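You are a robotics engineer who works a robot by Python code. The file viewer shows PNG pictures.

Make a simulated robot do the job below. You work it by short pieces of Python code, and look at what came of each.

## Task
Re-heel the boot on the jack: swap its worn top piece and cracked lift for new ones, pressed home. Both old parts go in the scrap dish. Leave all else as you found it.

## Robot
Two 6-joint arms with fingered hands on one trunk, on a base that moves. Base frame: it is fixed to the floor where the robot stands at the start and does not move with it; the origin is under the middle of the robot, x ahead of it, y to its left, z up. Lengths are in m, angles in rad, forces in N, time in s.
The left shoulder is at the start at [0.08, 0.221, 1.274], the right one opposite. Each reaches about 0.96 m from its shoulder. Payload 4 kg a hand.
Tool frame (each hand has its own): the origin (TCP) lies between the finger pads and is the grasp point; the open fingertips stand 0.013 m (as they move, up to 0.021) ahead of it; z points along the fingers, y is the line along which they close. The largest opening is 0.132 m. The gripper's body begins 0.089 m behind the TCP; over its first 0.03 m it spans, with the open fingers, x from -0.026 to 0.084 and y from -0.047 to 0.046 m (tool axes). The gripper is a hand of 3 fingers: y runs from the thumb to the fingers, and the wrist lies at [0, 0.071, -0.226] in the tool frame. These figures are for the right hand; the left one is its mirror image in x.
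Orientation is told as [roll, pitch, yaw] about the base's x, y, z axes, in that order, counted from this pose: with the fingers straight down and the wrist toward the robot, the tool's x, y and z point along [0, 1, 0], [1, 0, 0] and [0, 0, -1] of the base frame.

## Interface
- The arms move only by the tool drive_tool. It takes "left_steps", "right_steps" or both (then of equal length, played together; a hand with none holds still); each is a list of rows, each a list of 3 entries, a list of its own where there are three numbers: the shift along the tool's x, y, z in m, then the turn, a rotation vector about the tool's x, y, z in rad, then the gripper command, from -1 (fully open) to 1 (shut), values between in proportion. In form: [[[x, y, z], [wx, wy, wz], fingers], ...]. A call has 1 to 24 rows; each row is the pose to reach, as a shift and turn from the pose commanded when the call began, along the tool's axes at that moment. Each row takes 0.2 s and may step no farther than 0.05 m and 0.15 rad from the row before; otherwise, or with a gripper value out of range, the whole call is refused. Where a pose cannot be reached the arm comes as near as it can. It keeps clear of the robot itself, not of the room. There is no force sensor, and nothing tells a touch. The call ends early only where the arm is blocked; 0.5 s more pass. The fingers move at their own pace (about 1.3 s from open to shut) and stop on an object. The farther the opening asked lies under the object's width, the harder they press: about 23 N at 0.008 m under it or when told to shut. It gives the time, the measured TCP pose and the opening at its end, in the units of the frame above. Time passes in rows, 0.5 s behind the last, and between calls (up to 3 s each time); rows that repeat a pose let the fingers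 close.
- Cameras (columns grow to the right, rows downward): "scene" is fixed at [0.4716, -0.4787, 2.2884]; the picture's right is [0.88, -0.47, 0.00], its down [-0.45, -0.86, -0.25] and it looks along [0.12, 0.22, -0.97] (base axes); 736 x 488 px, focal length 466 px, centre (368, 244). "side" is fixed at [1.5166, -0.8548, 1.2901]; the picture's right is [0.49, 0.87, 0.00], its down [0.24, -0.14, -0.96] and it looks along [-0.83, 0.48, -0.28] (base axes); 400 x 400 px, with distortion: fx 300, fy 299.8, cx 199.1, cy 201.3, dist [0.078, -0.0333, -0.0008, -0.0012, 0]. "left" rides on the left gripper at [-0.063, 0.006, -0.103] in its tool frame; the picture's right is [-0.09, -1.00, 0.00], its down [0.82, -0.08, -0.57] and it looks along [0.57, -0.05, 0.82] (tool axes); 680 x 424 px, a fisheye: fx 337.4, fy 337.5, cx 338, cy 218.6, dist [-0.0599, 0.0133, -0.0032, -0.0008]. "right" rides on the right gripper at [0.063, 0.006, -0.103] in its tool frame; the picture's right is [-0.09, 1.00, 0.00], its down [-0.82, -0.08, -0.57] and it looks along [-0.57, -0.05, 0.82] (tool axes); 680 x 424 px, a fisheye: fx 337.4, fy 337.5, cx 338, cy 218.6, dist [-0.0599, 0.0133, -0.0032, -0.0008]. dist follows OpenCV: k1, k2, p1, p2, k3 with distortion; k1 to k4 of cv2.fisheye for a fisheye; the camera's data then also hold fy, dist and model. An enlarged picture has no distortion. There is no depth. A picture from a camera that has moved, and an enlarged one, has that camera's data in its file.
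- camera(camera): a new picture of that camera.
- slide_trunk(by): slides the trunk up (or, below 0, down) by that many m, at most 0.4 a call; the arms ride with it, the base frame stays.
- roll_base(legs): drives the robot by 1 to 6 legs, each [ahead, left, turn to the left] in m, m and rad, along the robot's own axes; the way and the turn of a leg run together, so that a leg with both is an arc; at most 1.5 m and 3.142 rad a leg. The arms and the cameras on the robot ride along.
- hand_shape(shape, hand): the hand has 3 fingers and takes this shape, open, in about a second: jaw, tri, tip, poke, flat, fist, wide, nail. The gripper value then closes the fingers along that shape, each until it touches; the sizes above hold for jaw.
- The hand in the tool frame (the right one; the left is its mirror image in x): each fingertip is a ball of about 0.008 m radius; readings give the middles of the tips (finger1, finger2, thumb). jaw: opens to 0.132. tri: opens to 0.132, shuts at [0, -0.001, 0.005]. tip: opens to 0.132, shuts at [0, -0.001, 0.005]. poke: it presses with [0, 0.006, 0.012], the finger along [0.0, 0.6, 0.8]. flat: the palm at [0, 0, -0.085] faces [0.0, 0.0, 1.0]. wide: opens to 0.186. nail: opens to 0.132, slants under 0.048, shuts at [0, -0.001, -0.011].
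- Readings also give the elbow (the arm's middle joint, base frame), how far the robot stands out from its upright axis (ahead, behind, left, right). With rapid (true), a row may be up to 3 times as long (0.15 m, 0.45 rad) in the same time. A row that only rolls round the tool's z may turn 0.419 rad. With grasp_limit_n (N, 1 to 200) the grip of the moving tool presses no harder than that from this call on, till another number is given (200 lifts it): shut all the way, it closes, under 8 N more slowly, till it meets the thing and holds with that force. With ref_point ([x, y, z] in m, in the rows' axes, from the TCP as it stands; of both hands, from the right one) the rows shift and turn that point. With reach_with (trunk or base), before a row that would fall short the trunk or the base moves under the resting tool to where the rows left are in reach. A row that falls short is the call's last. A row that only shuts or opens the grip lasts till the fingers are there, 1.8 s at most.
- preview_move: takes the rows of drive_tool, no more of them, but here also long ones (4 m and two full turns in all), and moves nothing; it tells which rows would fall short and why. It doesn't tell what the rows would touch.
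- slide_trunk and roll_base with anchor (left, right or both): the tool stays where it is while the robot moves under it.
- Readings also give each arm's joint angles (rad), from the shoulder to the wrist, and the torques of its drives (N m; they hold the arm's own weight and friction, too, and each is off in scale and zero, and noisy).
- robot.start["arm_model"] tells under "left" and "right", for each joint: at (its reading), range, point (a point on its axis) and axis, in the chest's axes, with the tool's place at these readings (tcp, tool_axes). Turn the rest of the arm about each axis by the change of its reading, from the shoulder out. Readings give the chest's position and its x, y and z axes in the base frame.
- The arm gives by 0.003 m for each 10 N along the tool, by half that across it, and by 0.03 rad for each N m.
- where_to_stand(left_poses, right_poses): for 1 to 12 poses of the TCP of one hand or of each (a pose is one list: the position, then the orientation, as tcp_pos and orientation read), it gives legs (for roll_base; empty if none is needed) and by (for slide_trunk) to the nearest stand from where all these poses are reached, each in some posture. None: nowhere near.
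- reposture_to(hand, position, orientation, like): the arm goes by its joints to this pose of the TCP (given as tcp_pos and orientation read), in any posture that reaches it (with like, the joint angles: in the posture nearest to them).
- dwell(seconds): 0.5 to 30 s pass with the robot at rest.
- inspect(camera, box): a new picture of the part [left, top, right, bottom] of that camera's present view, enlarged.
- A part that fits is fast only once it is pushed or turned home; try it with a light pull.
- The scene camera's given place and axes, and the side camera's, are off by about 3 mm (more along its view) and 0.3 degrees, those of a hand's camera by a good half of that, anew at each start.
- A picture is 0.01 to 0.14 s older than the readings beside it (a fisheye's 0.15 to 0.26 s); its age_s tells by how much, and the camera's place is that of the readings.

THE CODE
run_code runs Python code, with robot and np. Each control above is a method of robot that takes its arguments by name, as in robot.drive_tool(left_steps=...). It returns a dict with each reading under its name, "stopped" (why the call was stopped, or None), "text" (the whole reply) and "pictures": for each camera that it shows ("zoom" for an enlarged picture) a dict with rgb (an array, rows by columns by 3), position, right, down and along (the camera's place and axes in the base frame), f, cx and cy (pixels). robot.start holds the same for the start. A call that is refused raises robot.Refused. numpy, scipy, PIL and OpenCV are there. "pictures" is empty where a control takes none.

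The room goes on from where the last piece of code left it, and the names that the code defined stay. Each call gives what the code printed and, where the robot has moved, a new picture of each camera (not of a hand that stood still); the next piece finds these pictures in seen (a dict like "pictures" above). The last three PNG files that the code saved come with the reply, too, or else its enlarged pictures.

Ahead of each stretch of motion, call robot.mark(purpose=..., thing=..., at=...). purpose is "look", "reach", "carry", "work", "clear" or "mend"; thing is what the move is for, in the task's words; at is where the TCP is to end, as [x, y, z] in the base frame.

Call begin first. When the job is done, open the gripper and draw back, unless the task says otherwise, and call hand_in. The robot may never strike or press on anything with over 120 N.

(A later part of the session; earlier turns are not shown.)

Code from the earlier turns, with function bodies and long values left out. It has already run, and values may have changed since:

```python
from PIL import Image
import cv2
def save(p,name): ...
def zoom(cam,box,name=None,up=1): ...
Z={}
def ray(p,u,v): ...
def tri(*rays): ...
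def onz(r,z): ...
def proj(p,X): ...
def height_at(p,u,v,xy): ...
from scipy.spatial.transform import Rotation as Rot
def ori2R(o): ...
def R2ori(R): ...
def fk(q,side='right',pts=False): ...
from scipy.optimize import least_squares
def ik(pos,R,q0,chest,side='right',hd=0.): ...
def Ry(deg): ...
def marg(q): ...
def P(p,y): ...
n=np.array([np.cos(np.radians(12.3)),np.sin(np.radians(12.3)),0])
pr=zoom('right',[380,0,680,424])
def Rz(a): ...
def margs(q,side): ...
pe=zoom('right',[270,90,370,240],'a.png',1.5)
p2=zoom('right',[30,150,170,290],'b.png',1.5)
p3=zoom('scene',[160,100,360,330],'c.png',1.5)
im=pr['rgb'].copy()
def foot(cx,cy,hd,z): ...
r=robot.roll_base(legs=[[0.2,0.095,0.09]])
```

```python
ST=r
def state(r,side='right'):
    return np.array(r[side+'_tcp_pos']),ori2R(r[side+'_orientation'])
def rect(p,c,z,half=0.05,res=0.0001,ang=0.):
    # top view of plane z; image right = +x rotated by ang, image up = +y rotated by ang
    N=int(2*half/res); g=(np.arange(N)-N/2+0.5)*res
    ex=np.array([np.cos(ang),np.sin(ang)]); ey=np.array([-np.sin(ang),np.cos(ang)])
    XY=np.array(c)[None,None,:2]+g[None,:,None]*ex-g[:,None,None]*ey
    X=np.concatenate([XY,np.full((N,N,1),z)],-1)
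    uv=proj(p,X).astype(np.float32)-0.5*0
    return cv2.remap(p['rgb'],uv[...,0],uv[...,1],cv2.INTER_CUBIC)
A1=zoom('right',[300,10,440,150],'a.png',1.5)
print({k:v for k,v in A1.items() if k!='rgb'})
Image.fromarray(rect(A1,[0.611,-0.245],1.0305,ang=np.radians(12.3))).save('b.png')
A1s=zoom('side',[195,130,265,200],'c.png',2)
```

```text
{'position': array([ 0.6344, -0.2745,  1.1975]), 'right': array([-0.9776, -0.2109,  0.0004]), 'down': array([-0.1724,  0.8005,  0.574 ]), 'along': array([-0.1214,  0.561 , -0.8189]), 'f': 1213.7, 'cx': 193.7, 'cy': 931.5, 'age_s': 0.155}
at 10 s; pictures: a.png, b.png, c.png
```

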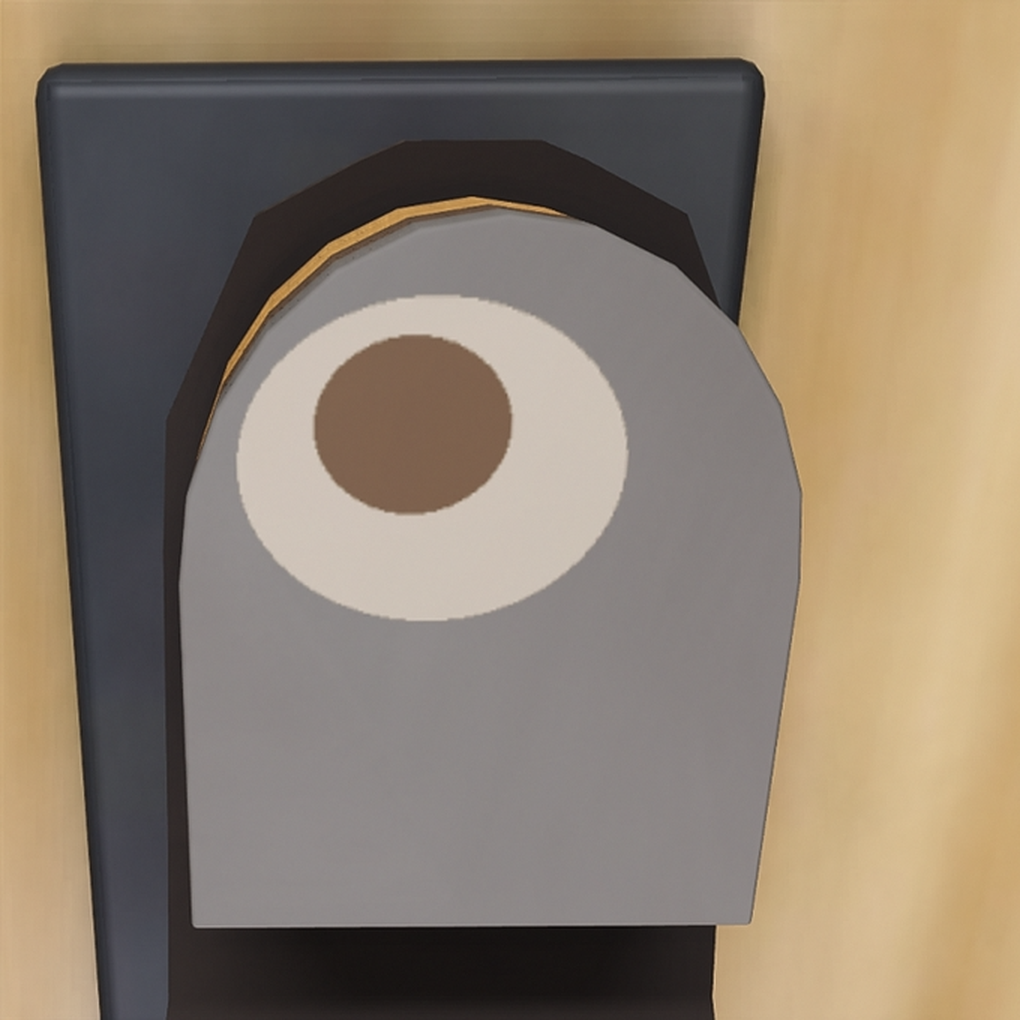

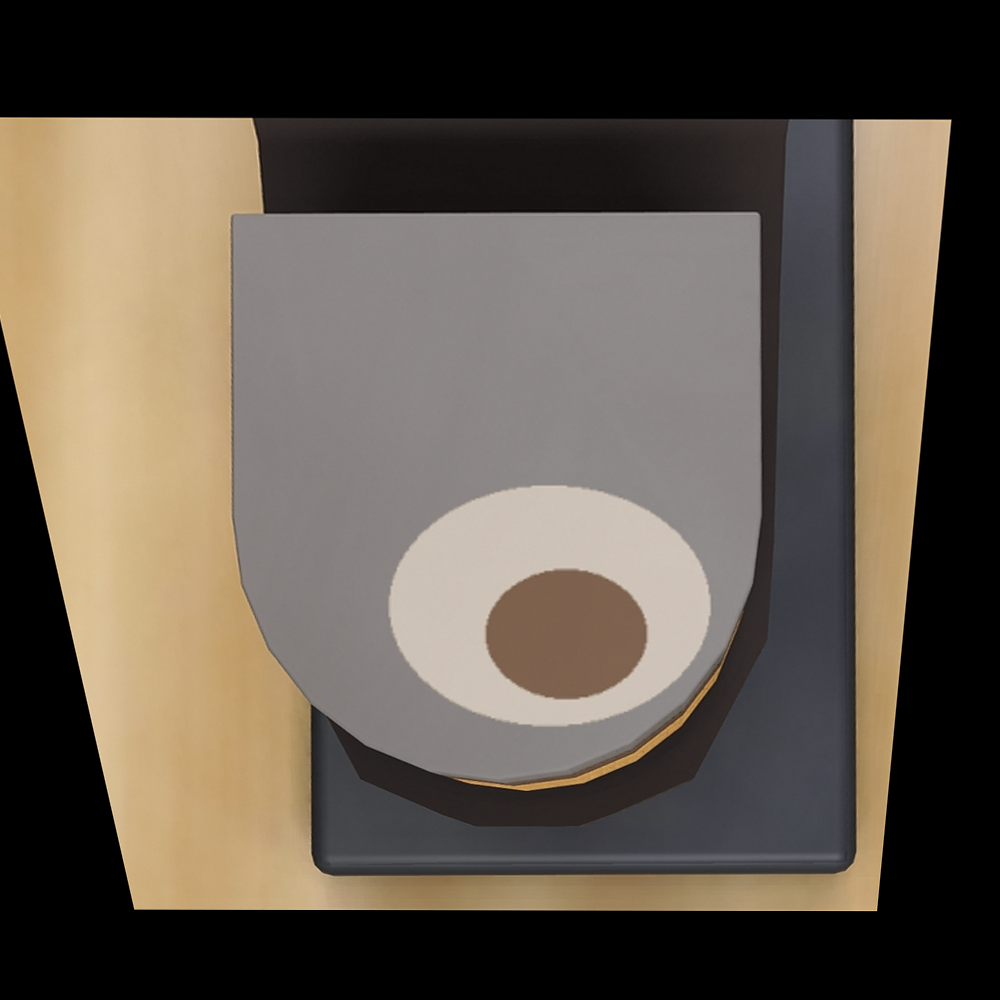

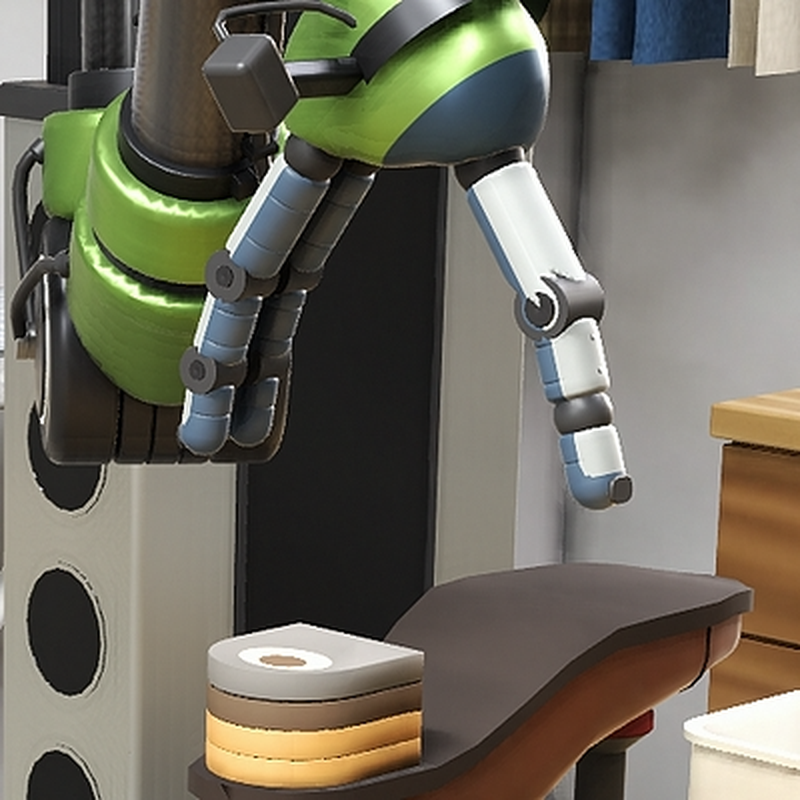

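```python
def tips(r,side='right'):
    p,R=state(r,side); return np.array(r[side+'_fingertips'])@R.T+p
T=tips(ST); print(T)
pz=zoom('side',[208,160,256,208])
im=cv2.resize(pz['rgb'],None,fx=2.5,fy=2.5,interpolation=cv2.INTER_CUBIC)
for t in T:
    uv=(proj(pz,t)+0.5)*2.5-0.5; rad=0.008*pz['f']/((t-pz['position'])@pz['along'])*2.5
    print(uv,rad); cv2.circle(im,tuple(uv.round().astype(int).tolist()),int(rad),(255,0,0),1)
Image.fromarray(im).save('a.png')
pf=zoom('right',[100,90,600,260])
im=cv2.resize(pf['rgb'],None,fx=1.6,fy=1.6,interpolation=cv2.INTER_CUBIC)
for t in T:
    uv=(proj(pf,t)+0.5)*1.6-0.5; rad=0.008*pf['f']/((t-pf['position'])@pf['along'])*1.6
    print(uv,rad); cv2.circle(im,tuple(uv.round().astype(int).tolist()),int(rad),(255,0,0),1)
Image.fromarray(im[250:850]).save('b.png')
```

```text
[[ 0.5522 -0.2452  1.09  ]
 [ 0.5444 -0.2226  1.0896]
 [ 0.6906 -0.1888  1.0895]]
[103.3949 184.3402] 43.479440793448944
[183.8047 169.3517] 42.83477510438484
[819.4712 281.3903] 47.10884157779827
[834.6674 536.8259] 36.13839494039481
[809.7748 626.1753] 32.227511090905004
[208.2776 633.728 ] 31.900823773008014
at 10 s; pictures: a.png, b.png
```

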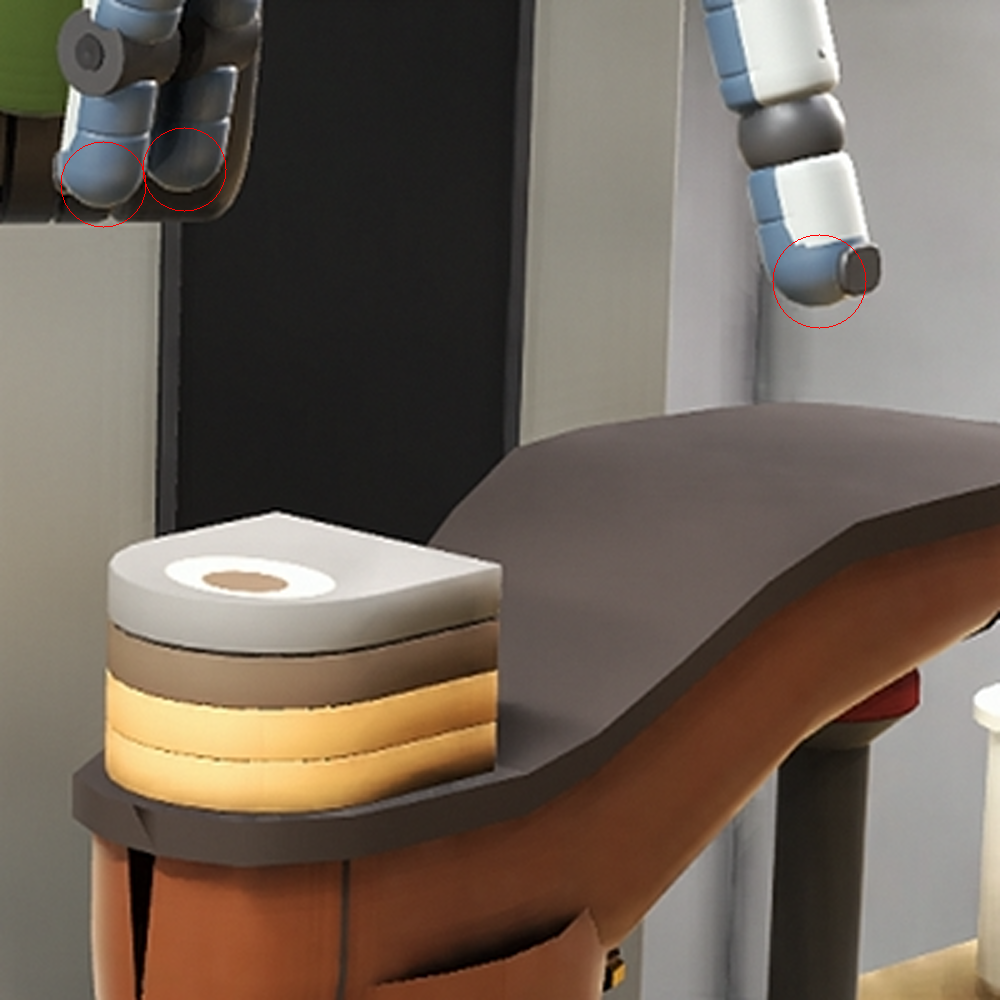

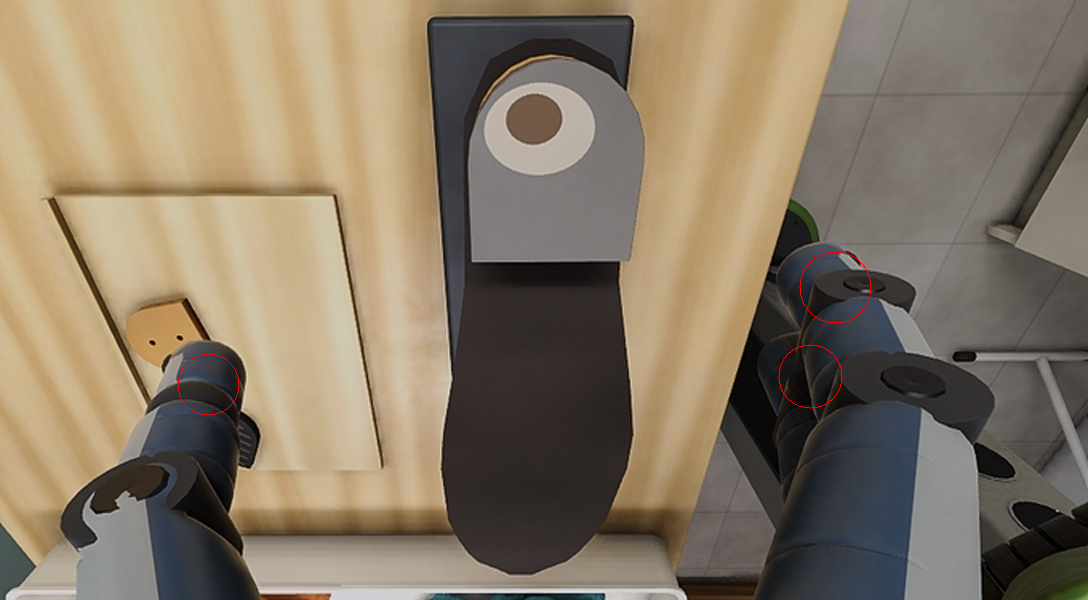

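```python
F1=zoom('right',[480,115,560,215],'a.png',1.2)
F2=zoom('right',[120,150,200,230],'b.png',1.2)
F3=zoom('right',[90,80,280,280],'c.png',1.5)
```

```text
at 10 s; pictures: a.png, b.png, c.png
```

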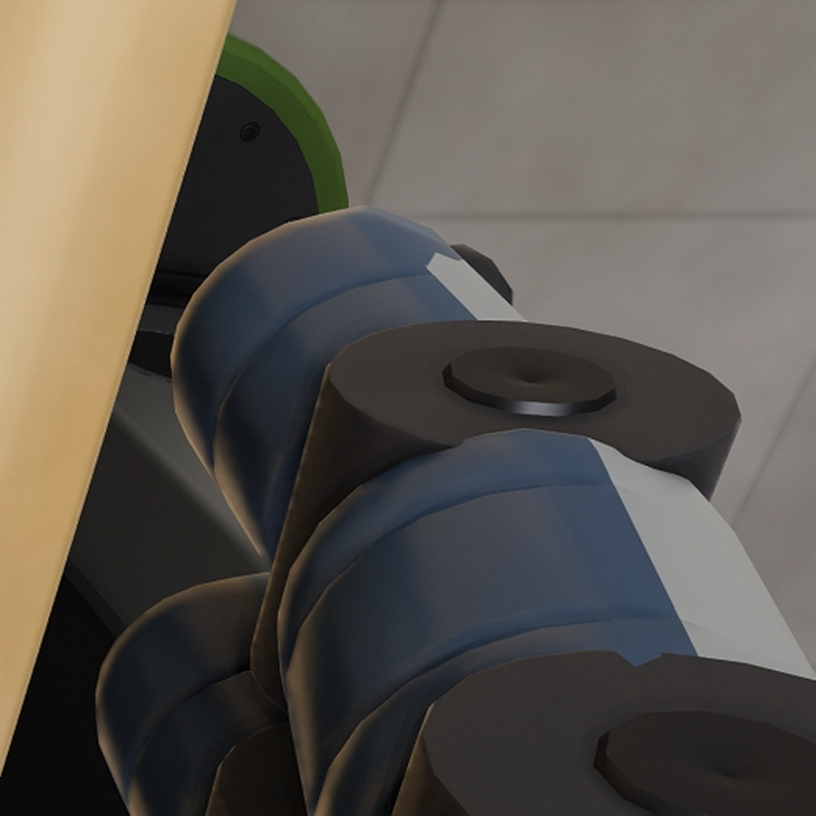

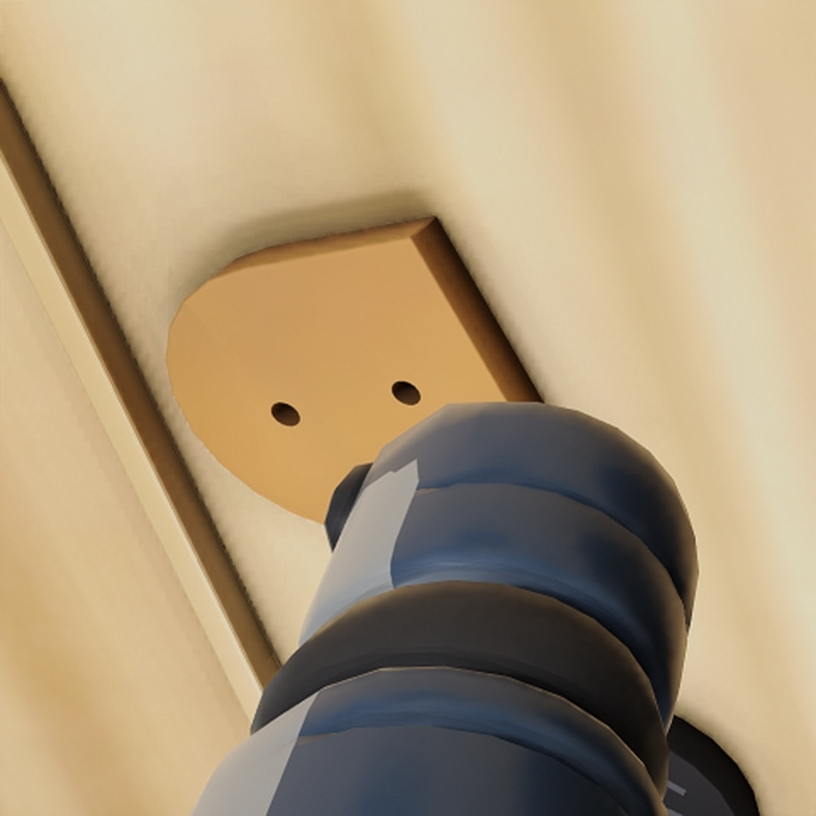

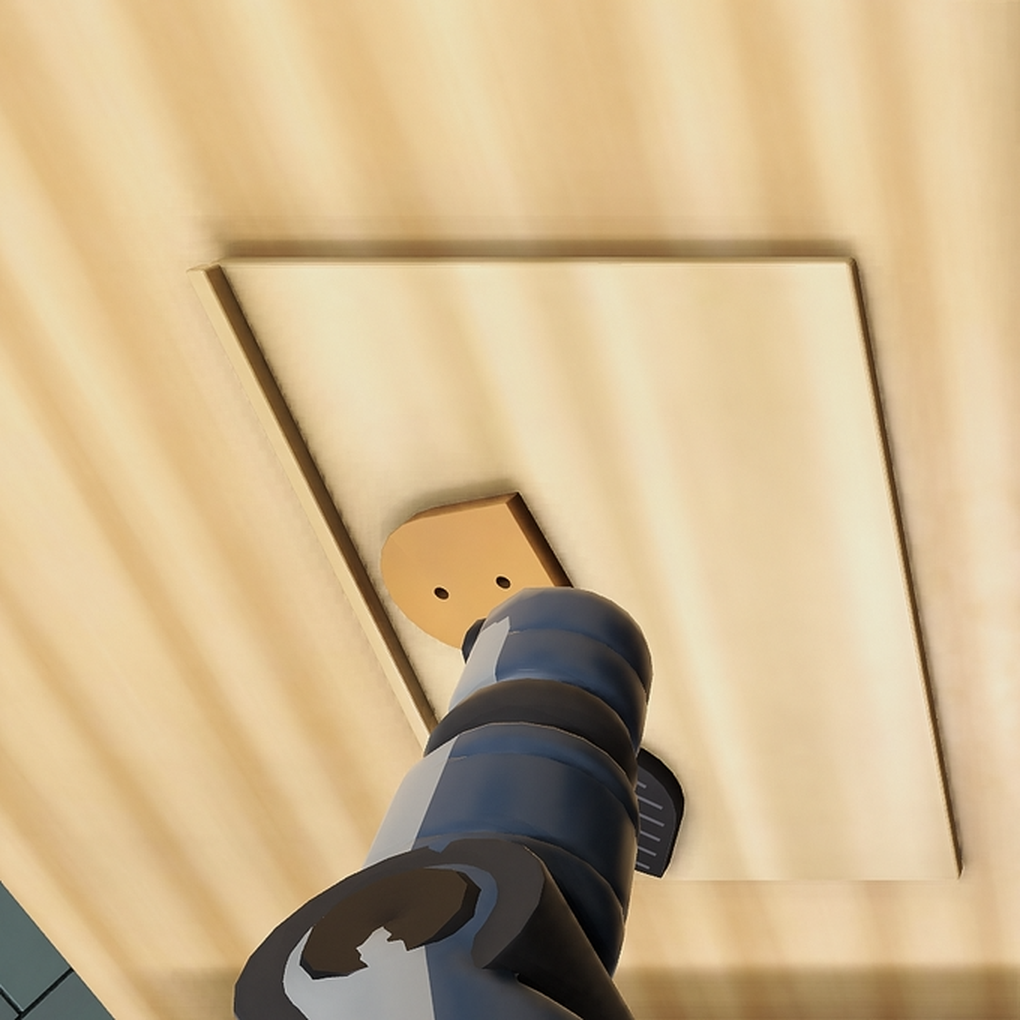

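```python
def corr(p,d):
    B=np.array([p['right'],p['down'],p['along']]).T
    U,_,Vt=np.linalg.svd(B); B=U@Vt
    B2=B@Rot.from_rotvec(d[3:]).as_matrix()
    q=dict(p); q['position']=np.array(p['position'])+B@d[:3]; q['right'],q['down'],q['along']=B2.T
    return q
OBS=[] # name, cam, pic, u, v, sigma(m)
def ob(nm,cam,p,u,v,s,sg=0.0004): OBS.append((nm,cam,p,u/s,v/s,sg))
ob('c1','scene',Z['sc_heel'],424,281,1.5); ob('c1','side',Z['sd_heel'],325,193,2); ob('c1','right',A1,751,923,1.5)
ob('c2','side',Z['sd_heel'],541,243,2); ob('c2','right',A1,193,926,1.5); ob('c2','right',p2,522,710,1.5,0.0007)
ob('w','right',A1,413,424,1.5); ob('w','side',Z['sd_heel'],295,259,2); ob('w','right',p2,467,546,1.5,0.0007); ob('w','scene',Z['sc_heel'],648,325,1.5,0.001)
ob('h1','side',Z['sd_parts2'],234,431,2); ob('h1','right',F2,405,392,1.2,0.0008); ob('h1','right',pr,890,174,1.5,0.002)
ob('h2','side',Z['sd_parts2'],364,464,2); ob('h2','right',F2,285,414,1.2,0.0008); ob('h2','right',pr,913,162,1.5,0.002)
ob('l1','side',Z['sd_parts2'],92,459,2); ob('l1','right',F2,411,237,1.2,0.0008)
ob('lip','side',Z['sd_parts2'],226,724,2,0.001); ob('lip','right',F3,188,270,1.5,0.001); ob('lip','right',p2,232,456,1.5,0.002)
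ob('bd','side',Z['sd_parts'],28,197,1,0.0015); ob('bd','right',F3,851,262,1.5,0.001)
ob('apex','right',A1,493,207,1.5)
KN=[('side',pz,101/2.5,(206-43)/2.5,T[0],0.0005),('side',pz,186/2.5,(190-42)/2.5,T[1],0.0005),('side',pz,815/2.5,(305-46)/2.5,T[2],0.0005)]
SIL=[('right',F1,u/1.2,v/1.2,T[0]) for u,v in [(172,365),(190,295),(245,245),(300,220)]]+[('right',F1,u/1.2,v/1.2,T[1]) for u,v in [(97,710),(115,640),(165,597)]]+[('right',F2,u/1.2,v/1.2,T[2]) for u,v in [(540,402),(600,420),(660,465),(697,550)]]
OBS=[o for o in OBS if o[0]!='apex']
CAMS=['scene','side','right','left']
def bundle(extra=None,verbose=True):
    names=sorted({o[0] for o in OBS}); X0=[tri(*[ray(o[2],o[3],o[4]) for o in OBS if o[0]==nm])[0] for nm in names]
    def unpack(x): return {c:x[6*i:6*i+6] for i,c in enumerate(CAMS)},{nm:x[24+3*i:27+3*i] for i,nm in enumerate(names)}
    def err(p,u,v,X):
        return (proj(p,X)-[u,v])*((X-p['position'])@p['along'])/p['f']
    def f(x):
        D,X=unpack(x); r=[]
        for c in CAMS:
            k=1 if c in('scene','side') else 0.6
            r+=list(D[c]/(k*np.array([0.003,0.003,0.005,0.005,0.005,0.005])))
        for nm,c,p,u,v,sg in OBS: r+=list(err(corr(p,D[c]),u,v,X[nm])/sg)
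        for c,p,u,v,Xk,sg in KN: r+=list(err(corr(p,D[c]),u,v,Xk)/sg)
        for c,p,u,v,Xk in SIL:
            o,d=ray(corr(p,D[c]),u,v); r.append((np.linalg.norm(np.cross(Xk-o,d))-0.008)/0.0015)
        r+=[(X['c1'][2]-X['c2'][2])/0.0002,(X['c1'][2]-X['w'][2])/0.0003,(X['h1'][2]-X['h2'][2])/0.0002,(X['h1'][2]-X['l1'][2])/0.0002]
        if extra: r+=extra(D,X)
        return np.array(r)
    s=least_squares(f,np.r_[np.zeros(24),np.ravel(X0)],x_scale=0.001)
    D,X=unpack(s.x)
    if verbose:
        print('cost',2*s.cost,len(s.fun)-len(s.x)); print(s.fun[24:].round(1))
        for c in D: print(c,D[c])
        for k in X: print(k,X[k])
    return D,X
D,X=bundle()
print('width',np.linalg.norm(X['c1']-X['c2']),'holes',np.linalg.norm(X['h1']-X['h2']),np.degrees(np.arctan2(*(X['c2']-X['c1'])[[1,0]])))
```

```text
cost 22.62736257814358 43
[-0.1 -0.1 -0.  -0.3 -0.1 -0.2 -0.2 -0.1  0.2  0.6 -0.6 -0.7  0.1  0.8
 -0.2  0.5 -0.2 -1.   0.3  0.2 -0.1  0.2  0.2 -0.1  0.2 -0.3  0.1  0.2
 -0.1 -0.1 -1.1 -0.7 -0.  -0.6 -0.4 -0.2  0.   0.1  0.3  0.1 -0.5 -0.2
  0.1 -0.   0.  -0.   0.7 -0.  -1.1  0.   0.8  0.3  0.5  0.5  0.2 -0.
  0.7  0.9  0.6  0.6  0.2 -0.3 -0.5  0.2 -0.4 -0.2  0.3]
scene [-0.0006  0.0001 -0.0004 -0.0004 -0.0022  0.0002]
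side [ 0.0008  0.0013 -0.0019 -0.0023 -0.0007 -0.0008]
right [ 0.0016  0.0028 -0.0041  0.0011 -0.0057  0.003 ]
left [ 0.  0. -0. -0. -0. -0.]
bd [ 0.7287 -0.159   0.8224]
c1 [ 0.5748 -0.2202  1.0257]
c2 [ 0.6292 -0.208   1.0257]
h1 [ 0.8433 -0.0272  0.8372]
h2 [ 0.8656 -0.0178  0.8372]
l1 [ 0.8384 -0.0594  0.8371]
lip [ 0.923  -0.1188  0.8352]
w [ 0.6185 -0.256   1.0259]
width 0.055774570645214995 holes 0.024210195663078266 12.573437538876485
at 10 s; pictures: none, as the robot has not moved
```

```python
from scipy.interpolate import PchipInterpolator
def g_of(gap): return float(np.clip(1-gap/0.066,-1,1))
LAST={'r':ST}
def mkrows(p0,R0_,g0,wps,vmax=0.04,wmax=0.13,nmin=2,ease=True):
    # wps: list of (pos,R,grip); smooth curve through them, eased in and out
    P_=[p0]+[np.array(w[0],float) for w in wps]
    V=[np.zeros(3)]+[Rot.from_matrix(R0_.T@w[1]).as_rotvec() for w in wps]
    G=[g0]+[w[2] for w in wps]
    d=[max(np.linalg.norm(P_[i+1]-P_[i])/(wps[i][3] if len(wps[i])>3 else vmax),np.linalg.norm(V[i+1]-V[i])/wmax,0.3) for i in range(len(wps))]
    s=np.r_[0,np.cumsum(d)]
    f=PchipInterpolator(s,np.c_[np.array(P_),np.array(V),G]) if len(wps)>1 else (lambda t: np.c_[np.array(P_),np.array(V),G][0]+np.outer(np.atleast_1d(t)/s[-1],np.diff(np.c_[np.array(P_),np.array(V),G],axis=0)[0]))
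    for N in range(max(nmin,int(np.ceil(s[-1]))+(1 if ease else 0)),80):
        w=np.ones(N)
        if ease and N>=4: w[0]=0.55; w[-1]=0.5
        Y=f(np.cumsum(w)/w.sum()*s[-1]); Yp=np.vstack([np.r_[p0,0,0,0,g0],Y])
        if np.linalg.norm(np.diff(Yp[:,:3],axis=0),axis=1).max()<0.049 and np.linalg.norm(np.diff(Yp[:,3:6],axis=0),axis=1).max()<0.147: break
    return [[(R0_.T@(y[:3]-p0)).tolist(),y[3:6].tolist(),float(np.clip(y[6],-1,1))] for y in Y]
GR={'right':-1.,'left':-1.}
def show(r,side):
    p,R=state(r,side)
    print(side,'stopped:',r['stopped'],'| tcp',p,'ori',np.degrees(r[side+'_orientation']).round(2),'gap',r[side+'_finger_gap'],'\n  tips',r[side+'_fingertips'],'\n  q',r[side+'_joint angles'],'tau',r[side+'_joint torques'],'chest',r['chest position'])
def go(side,wps,preview=False,extra={},**k):
    p,R=state(LAST['r'],side); rows=mkrows(p,R,GR[side],wps,**k)
    if preview:
        r=robot.preview_move(**{side+'_steps':rows}); print(len(rows),r['text']); return rows
    r=robot.drive_tool(**{side+'_steps':rows},**extra); GR[side]=rows[-1][2]; LAST['r']=r; show(r,side); return r
HA=12.5; nd=np.array([np.cos(np.radians(HA)),np.sin(np.radians(HA)),0]); td=np.array([-nd[1],nd[0],0])
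HB=(X['c1']+X['c2'])/2; print(HB)
gp=HB-0.027*td
RH=Ry(HA+180)
w=[(gp+[0,0,0.04],RH,g_of(0.09)),(gp+[0,0,0.010],RH,g_of(0.078),0.015)]
go('right',w,preview=True)
robot.mark(purpose='reach',thing='worn top piece',at=(gp+[0,0,0.002]).tolist())
r=go('right',w,nmin=6)
print(tips(r))
B1=zoom('right',[220,80,480,300],'a.png',1.5)
B1s=zoom('side',[200,162,248,210],'b.png',2.5)
```

```text
[ 0.602  -0.2141  1.0257]
5 every row is in reach
right fingertips at the last pose, as now bent (base frame): [[0.539, -0.268, 1.031], [0.534, -0.245, 1.031], [0.682, -0.224, 1.033]]
right stopped: None | tcp [ 0.6075 -0.2397  1.0364] ori [  -0.06   -0.23 -167.59] gap 0.077 
  tips [[0.0121, 0.0458, 0.0053], [-0.0121, 0.046, 0.005], [-0.0008, -0.0469, 0.0035]] 
  q [0.63, -0.122, 0.0, 2.358, -2.683, 1.679, -0.574] tau [0.26, 5.43, -0.55, 4.28, 0.13, -0.51, -0.2] chest [0.196, 0.1053, 1.4577]
[[ 0.5653 -0.2614  1.0313]
 [ 0.56   -0.2378  1.0316]
 [ 0.6531 -0.2288  1.0327]]
at 12 s; pictures: scene, right, side, a.png, b.png
```

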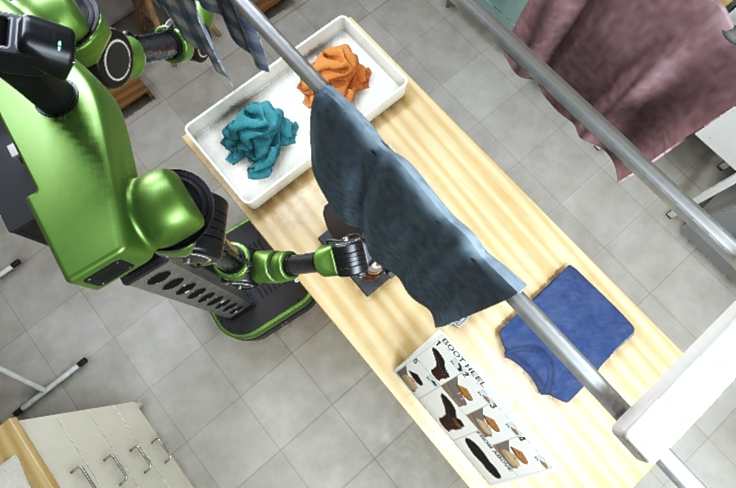

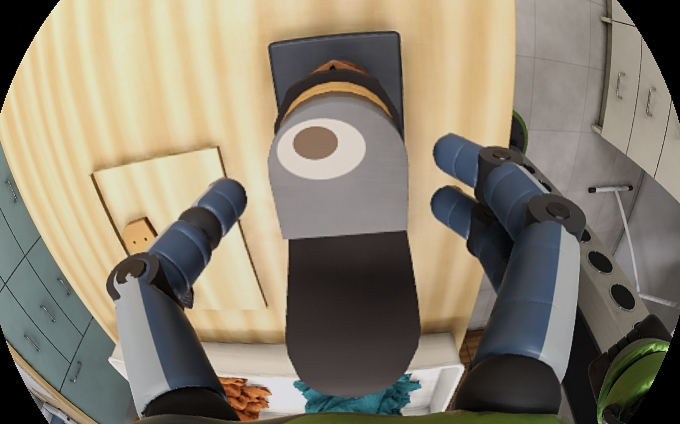

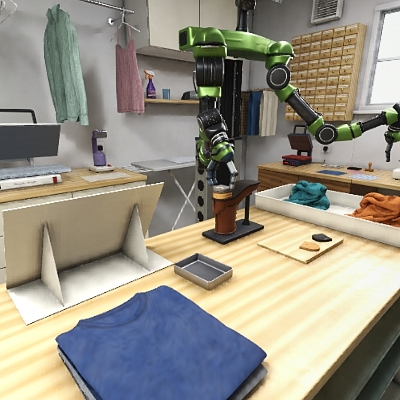

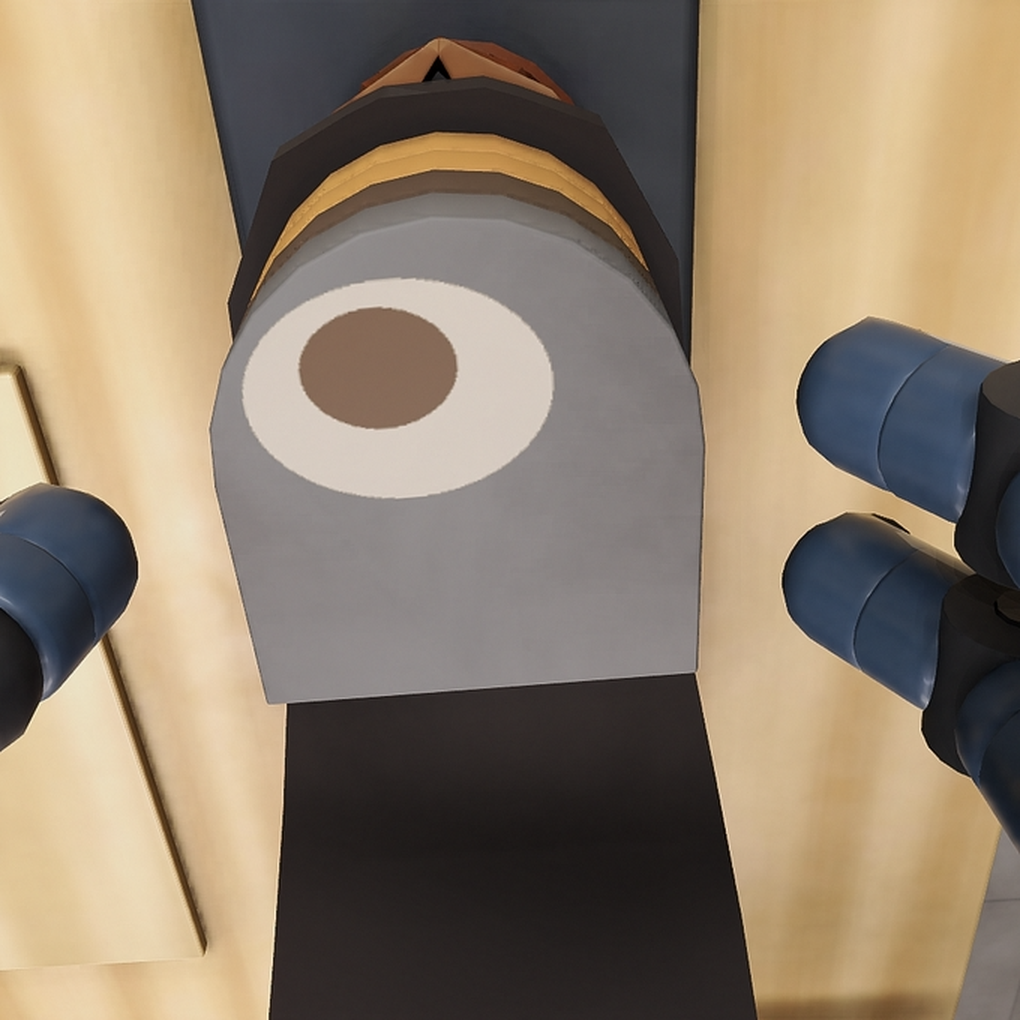

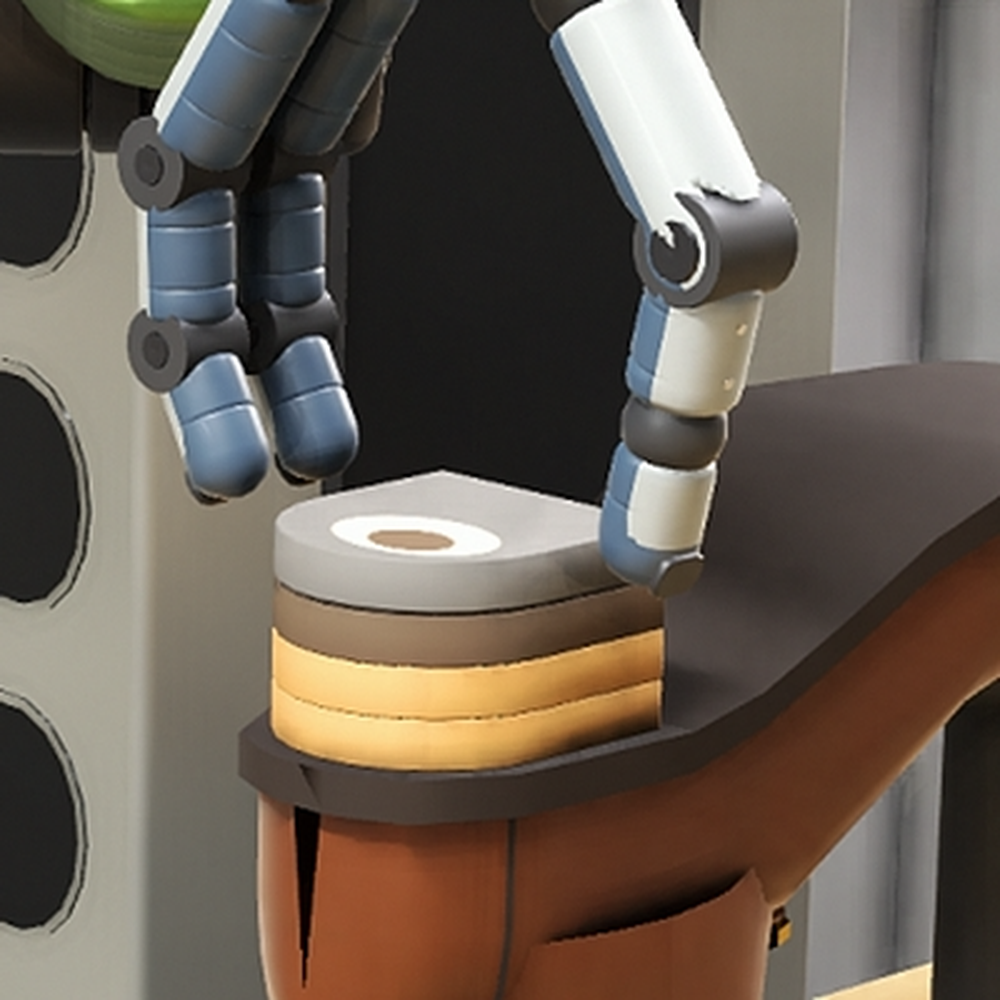

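```python
TB=tips(r)
ob('c1','right',B1,697,672,1.5); ob('c2','right',B1,269,703,1.5); ob('w','right',B1,379,368,1.5)
SIL+=[('right',B1,u/1.5,v/1.5,TB[0]) for u,v in [(797,402),(808,358),(835,333),(815,443)]]+[('right',B1,u/1.5,v/1.5,TB[1]) for u,v in [(782,581),(793,545),(818,523),(798,620)]]+[('right',B1,u/1.5,v/1.5,TB[2]) for u,v in [(137,565),(122,518),(85,493),(125,605)]]
SIL+=[('side',B1s,u/2.5,v/2.5,TB[0]) for u,v in [(268,455),(255,485),(228,497)]]+[('side',B1s,u/2.5,v/2.5,TB[1]) for u,v in [(358,437),(346,466),(320,478)]]+[('side',B1s,u/2.5,v/2.5,TB[2]) for u,v in [(601,540),(614,570),(635,583)]]
D,X=bundle()
print('width',np.linalg.norm(X['c1']-X['c2']),np.degrees(np.arctan2(*(X['c2']-X['c1'])[[1,0]])))
```

```text
cost 73.98844367755672 70
[-0.1 -0.1  0.1 -0.7 -0.5  1.8 -0.5 -0.5  0.5  2.3 -1.1  0.   0.2  2.8
 -0.2  0.1 -0.8 -0.   0.1  0.2 -0.1  0.2  0.3 -0.3  0.6 -0.5  0.   0.3
  0.  -0.3 -0.7 -0.9  0.  -0.6 -0.3 -0.2  0.   0.1  0.4  0.2 -0.7 -0.2
  0.1 -0.   0.  -0.   0.3 -2.7 -0.5 -1.9 -0.1 -2.7  0.1  0.4 -1.4  0.5
  1.2  0.8  0.4  0.7  0.5  0.3  0.6  1.   0.9  1.   0.5 -0.  -0.4  1.
  0.6 -0.1  1.   1.1  0.9  0.5  0.7  1.   1.2  1.   0.7 -0.2 -0.5 -0.6
 -0.5 -0.4 -0.2  0.6  1.1  1.3  0.3 -0.3 -0.2  0.3]
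scene [-0.0006  0.0001 -0.0002 -0.0002 -0.0022  0.0003]
side [ 0.0016  0.0009  0.0021 -0.0021 -0.001  -0.0008]
right [ 0.0015  0.0019 -0.0044 -0.0018 -0.0047  0.0024]
left [ 0. -0. -0. -0.  0.  0.]
bd [ 0.7281 -0.1591  0.8235]
c1 [ 0.5749 -0.22    1.0264]
c2 [ 0.629  -0.208   1.0263]
h1 [ 0.8423 -0.0276  0.8382]
h2 [ 0.8645 -0.0183  0.8383]
l1 [ 0.8374 -0.0597  0.8382]
lip [ 0.9216 -0.1188  0.8361]
w [ 0.6184 -0.2558  1.0265]
width 0.05540542822900993 12.493882032932822
at 12 s; pictures: none, as the robot has not moved
```

```python
def rel(side,steps,**k):
    # steps: list of (world shift, grip[, world rotvec]) from the commanded pose
    p,R=state(LAST['r'],side)
    rows=[[(R.T@np.array(s[0],float)).tolist(),(R.T@np.array(s[2],float)).tolist() if len(s)>2 else [0,0,0],float(s[1])] for s in steps]
    r=robot.drive_tool(**{side+'_steps':rows},**k); GR[side]=rows[-1][2]; LAST['r']=r; show(r,side); return r
robot.mark(purpose='reach',thing='worn top piece',at=[0.6075,-0.2397,1.0265])
r=rel('right',[([0,0,-0.006],g_of(0.074)),([0,0,-0.0098],g_of(0.068)),([0,0,-0.0098],g_of(0.068)),([0,0,-0.0098],g_of(0.044))])
print(tips(r))
C1=zoom('right',[220,80,480,300],'a.png',1.5)
C1s=zoom('side',[200,162,248,210],'b.png',2.5)
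```

```text
right stopped: None | tcp [ 0.6094 -0.2403  1.0262] ori [  -0.06   -0.29 -167.59] gap 0.0504 
  tips [[0.0122, 0.0344, 0.0051], [-0.0122, 0.0348, 0.0045], [-0.0005, -0.0329, 0.0024]] 
  q [0.63, -0.134, 0.0, 2.335, -2.684, 1.648, -0.59] tau [0.08, 6.38, 0.11, 4.38, 0.15, -0.4, -0.14] chest [0.1962, 0.1052, 1.4577]
[[ 0.5784 -0.2596  1.0213]
 [ 0.5728 -0.2359  1.0219]
 [ 0.6414 -0.2327  1.0236]]
at 14 s; pictures: scene, right, side, a.png, b.png
```

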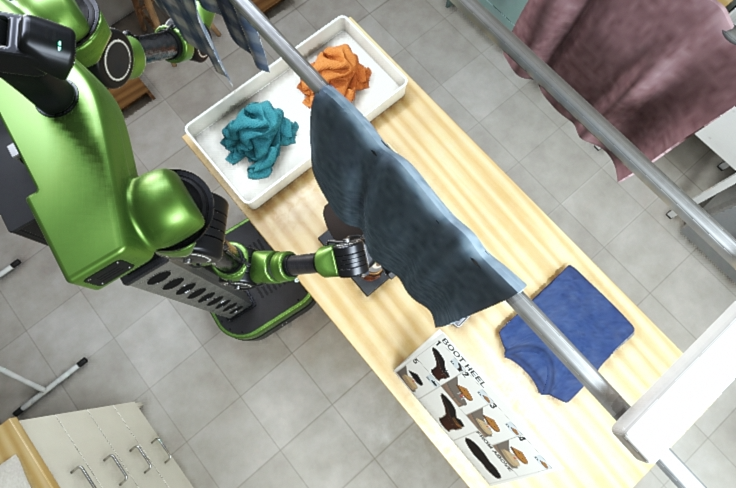

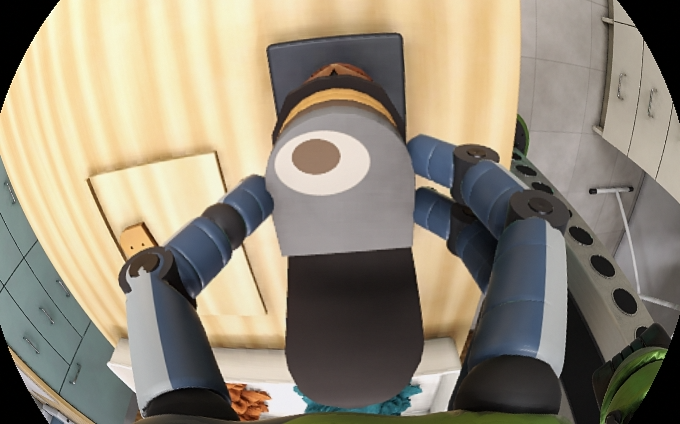

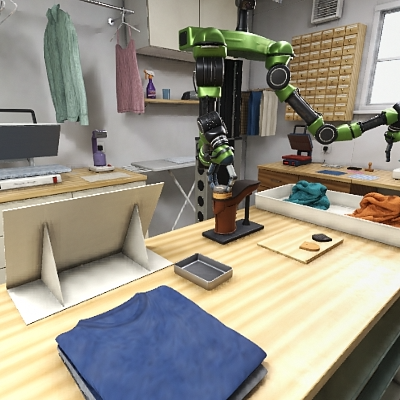

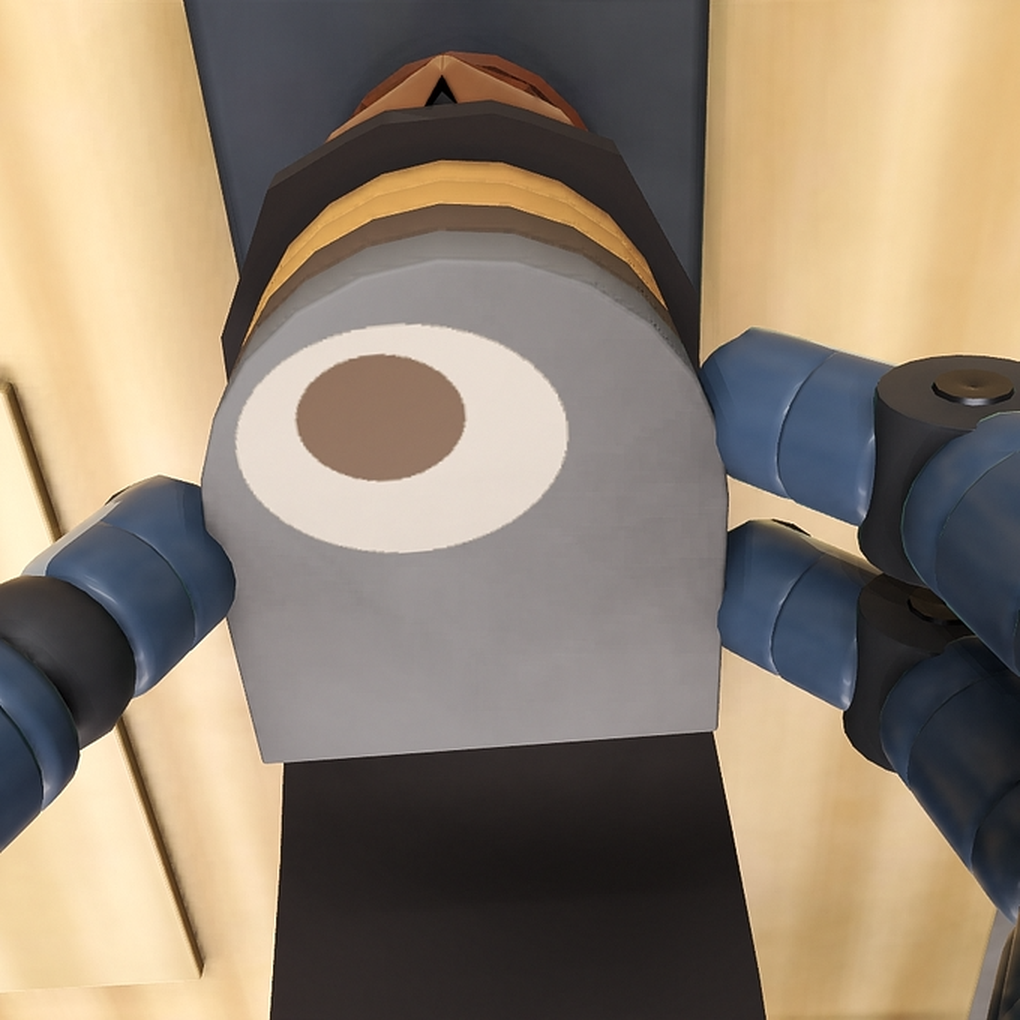

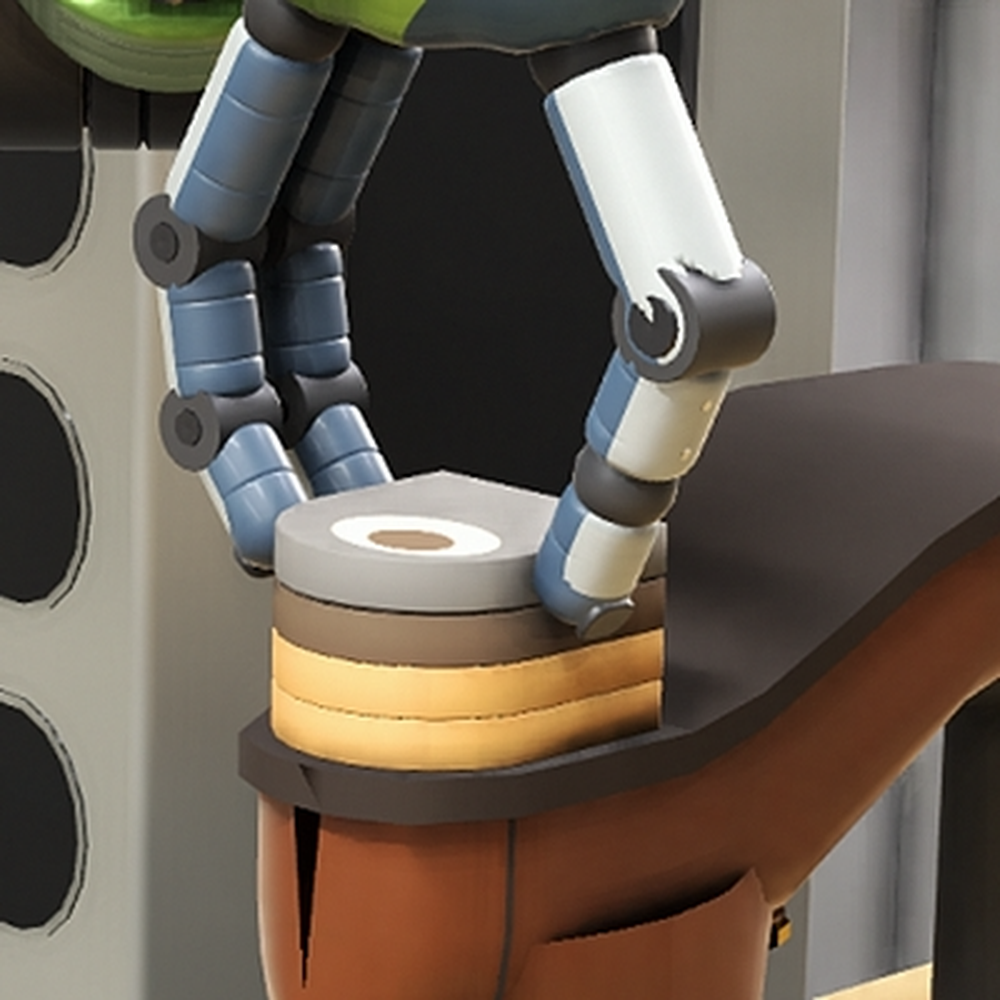

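```python
RC1=LAST['r']
robot.mark(purpose='work',thing='worn top piece',at=[0.608,-0.240,1.052])
g=GR['right']
r=rel('right',[([0,0,z],g) for z in (0.002,0.005,0.009,0.014,0.020,0.026)])
C2=zoom('right',[220,80,480,300],'a.png',1.5)
C2s=zoom('side',[200,162,248,210],'b.png',2.5)
```

```text
right stopped: None | tcp [ 0.6073 -0.2392  1.052 ] ori [   0.06   -0.23 -167.7 ] gap 0.0504 
  tips [[0.0122, 0.0344, 0.0051], [-0.0122, 0.0348, 0.0045], [-0.0005, -0.0329, 0.0024]] 
  q [0.632, -0.096, 0.0, 2.386, -2.679, 1.726, -0.552] tau [0.11, 7.04, -0.08, 4.21, 0.16, -0.31, -0.11] chest [0.196, 0.1052, 1.4577]
at 16 s; pictures: scene, right, side, a.png, b.png
```

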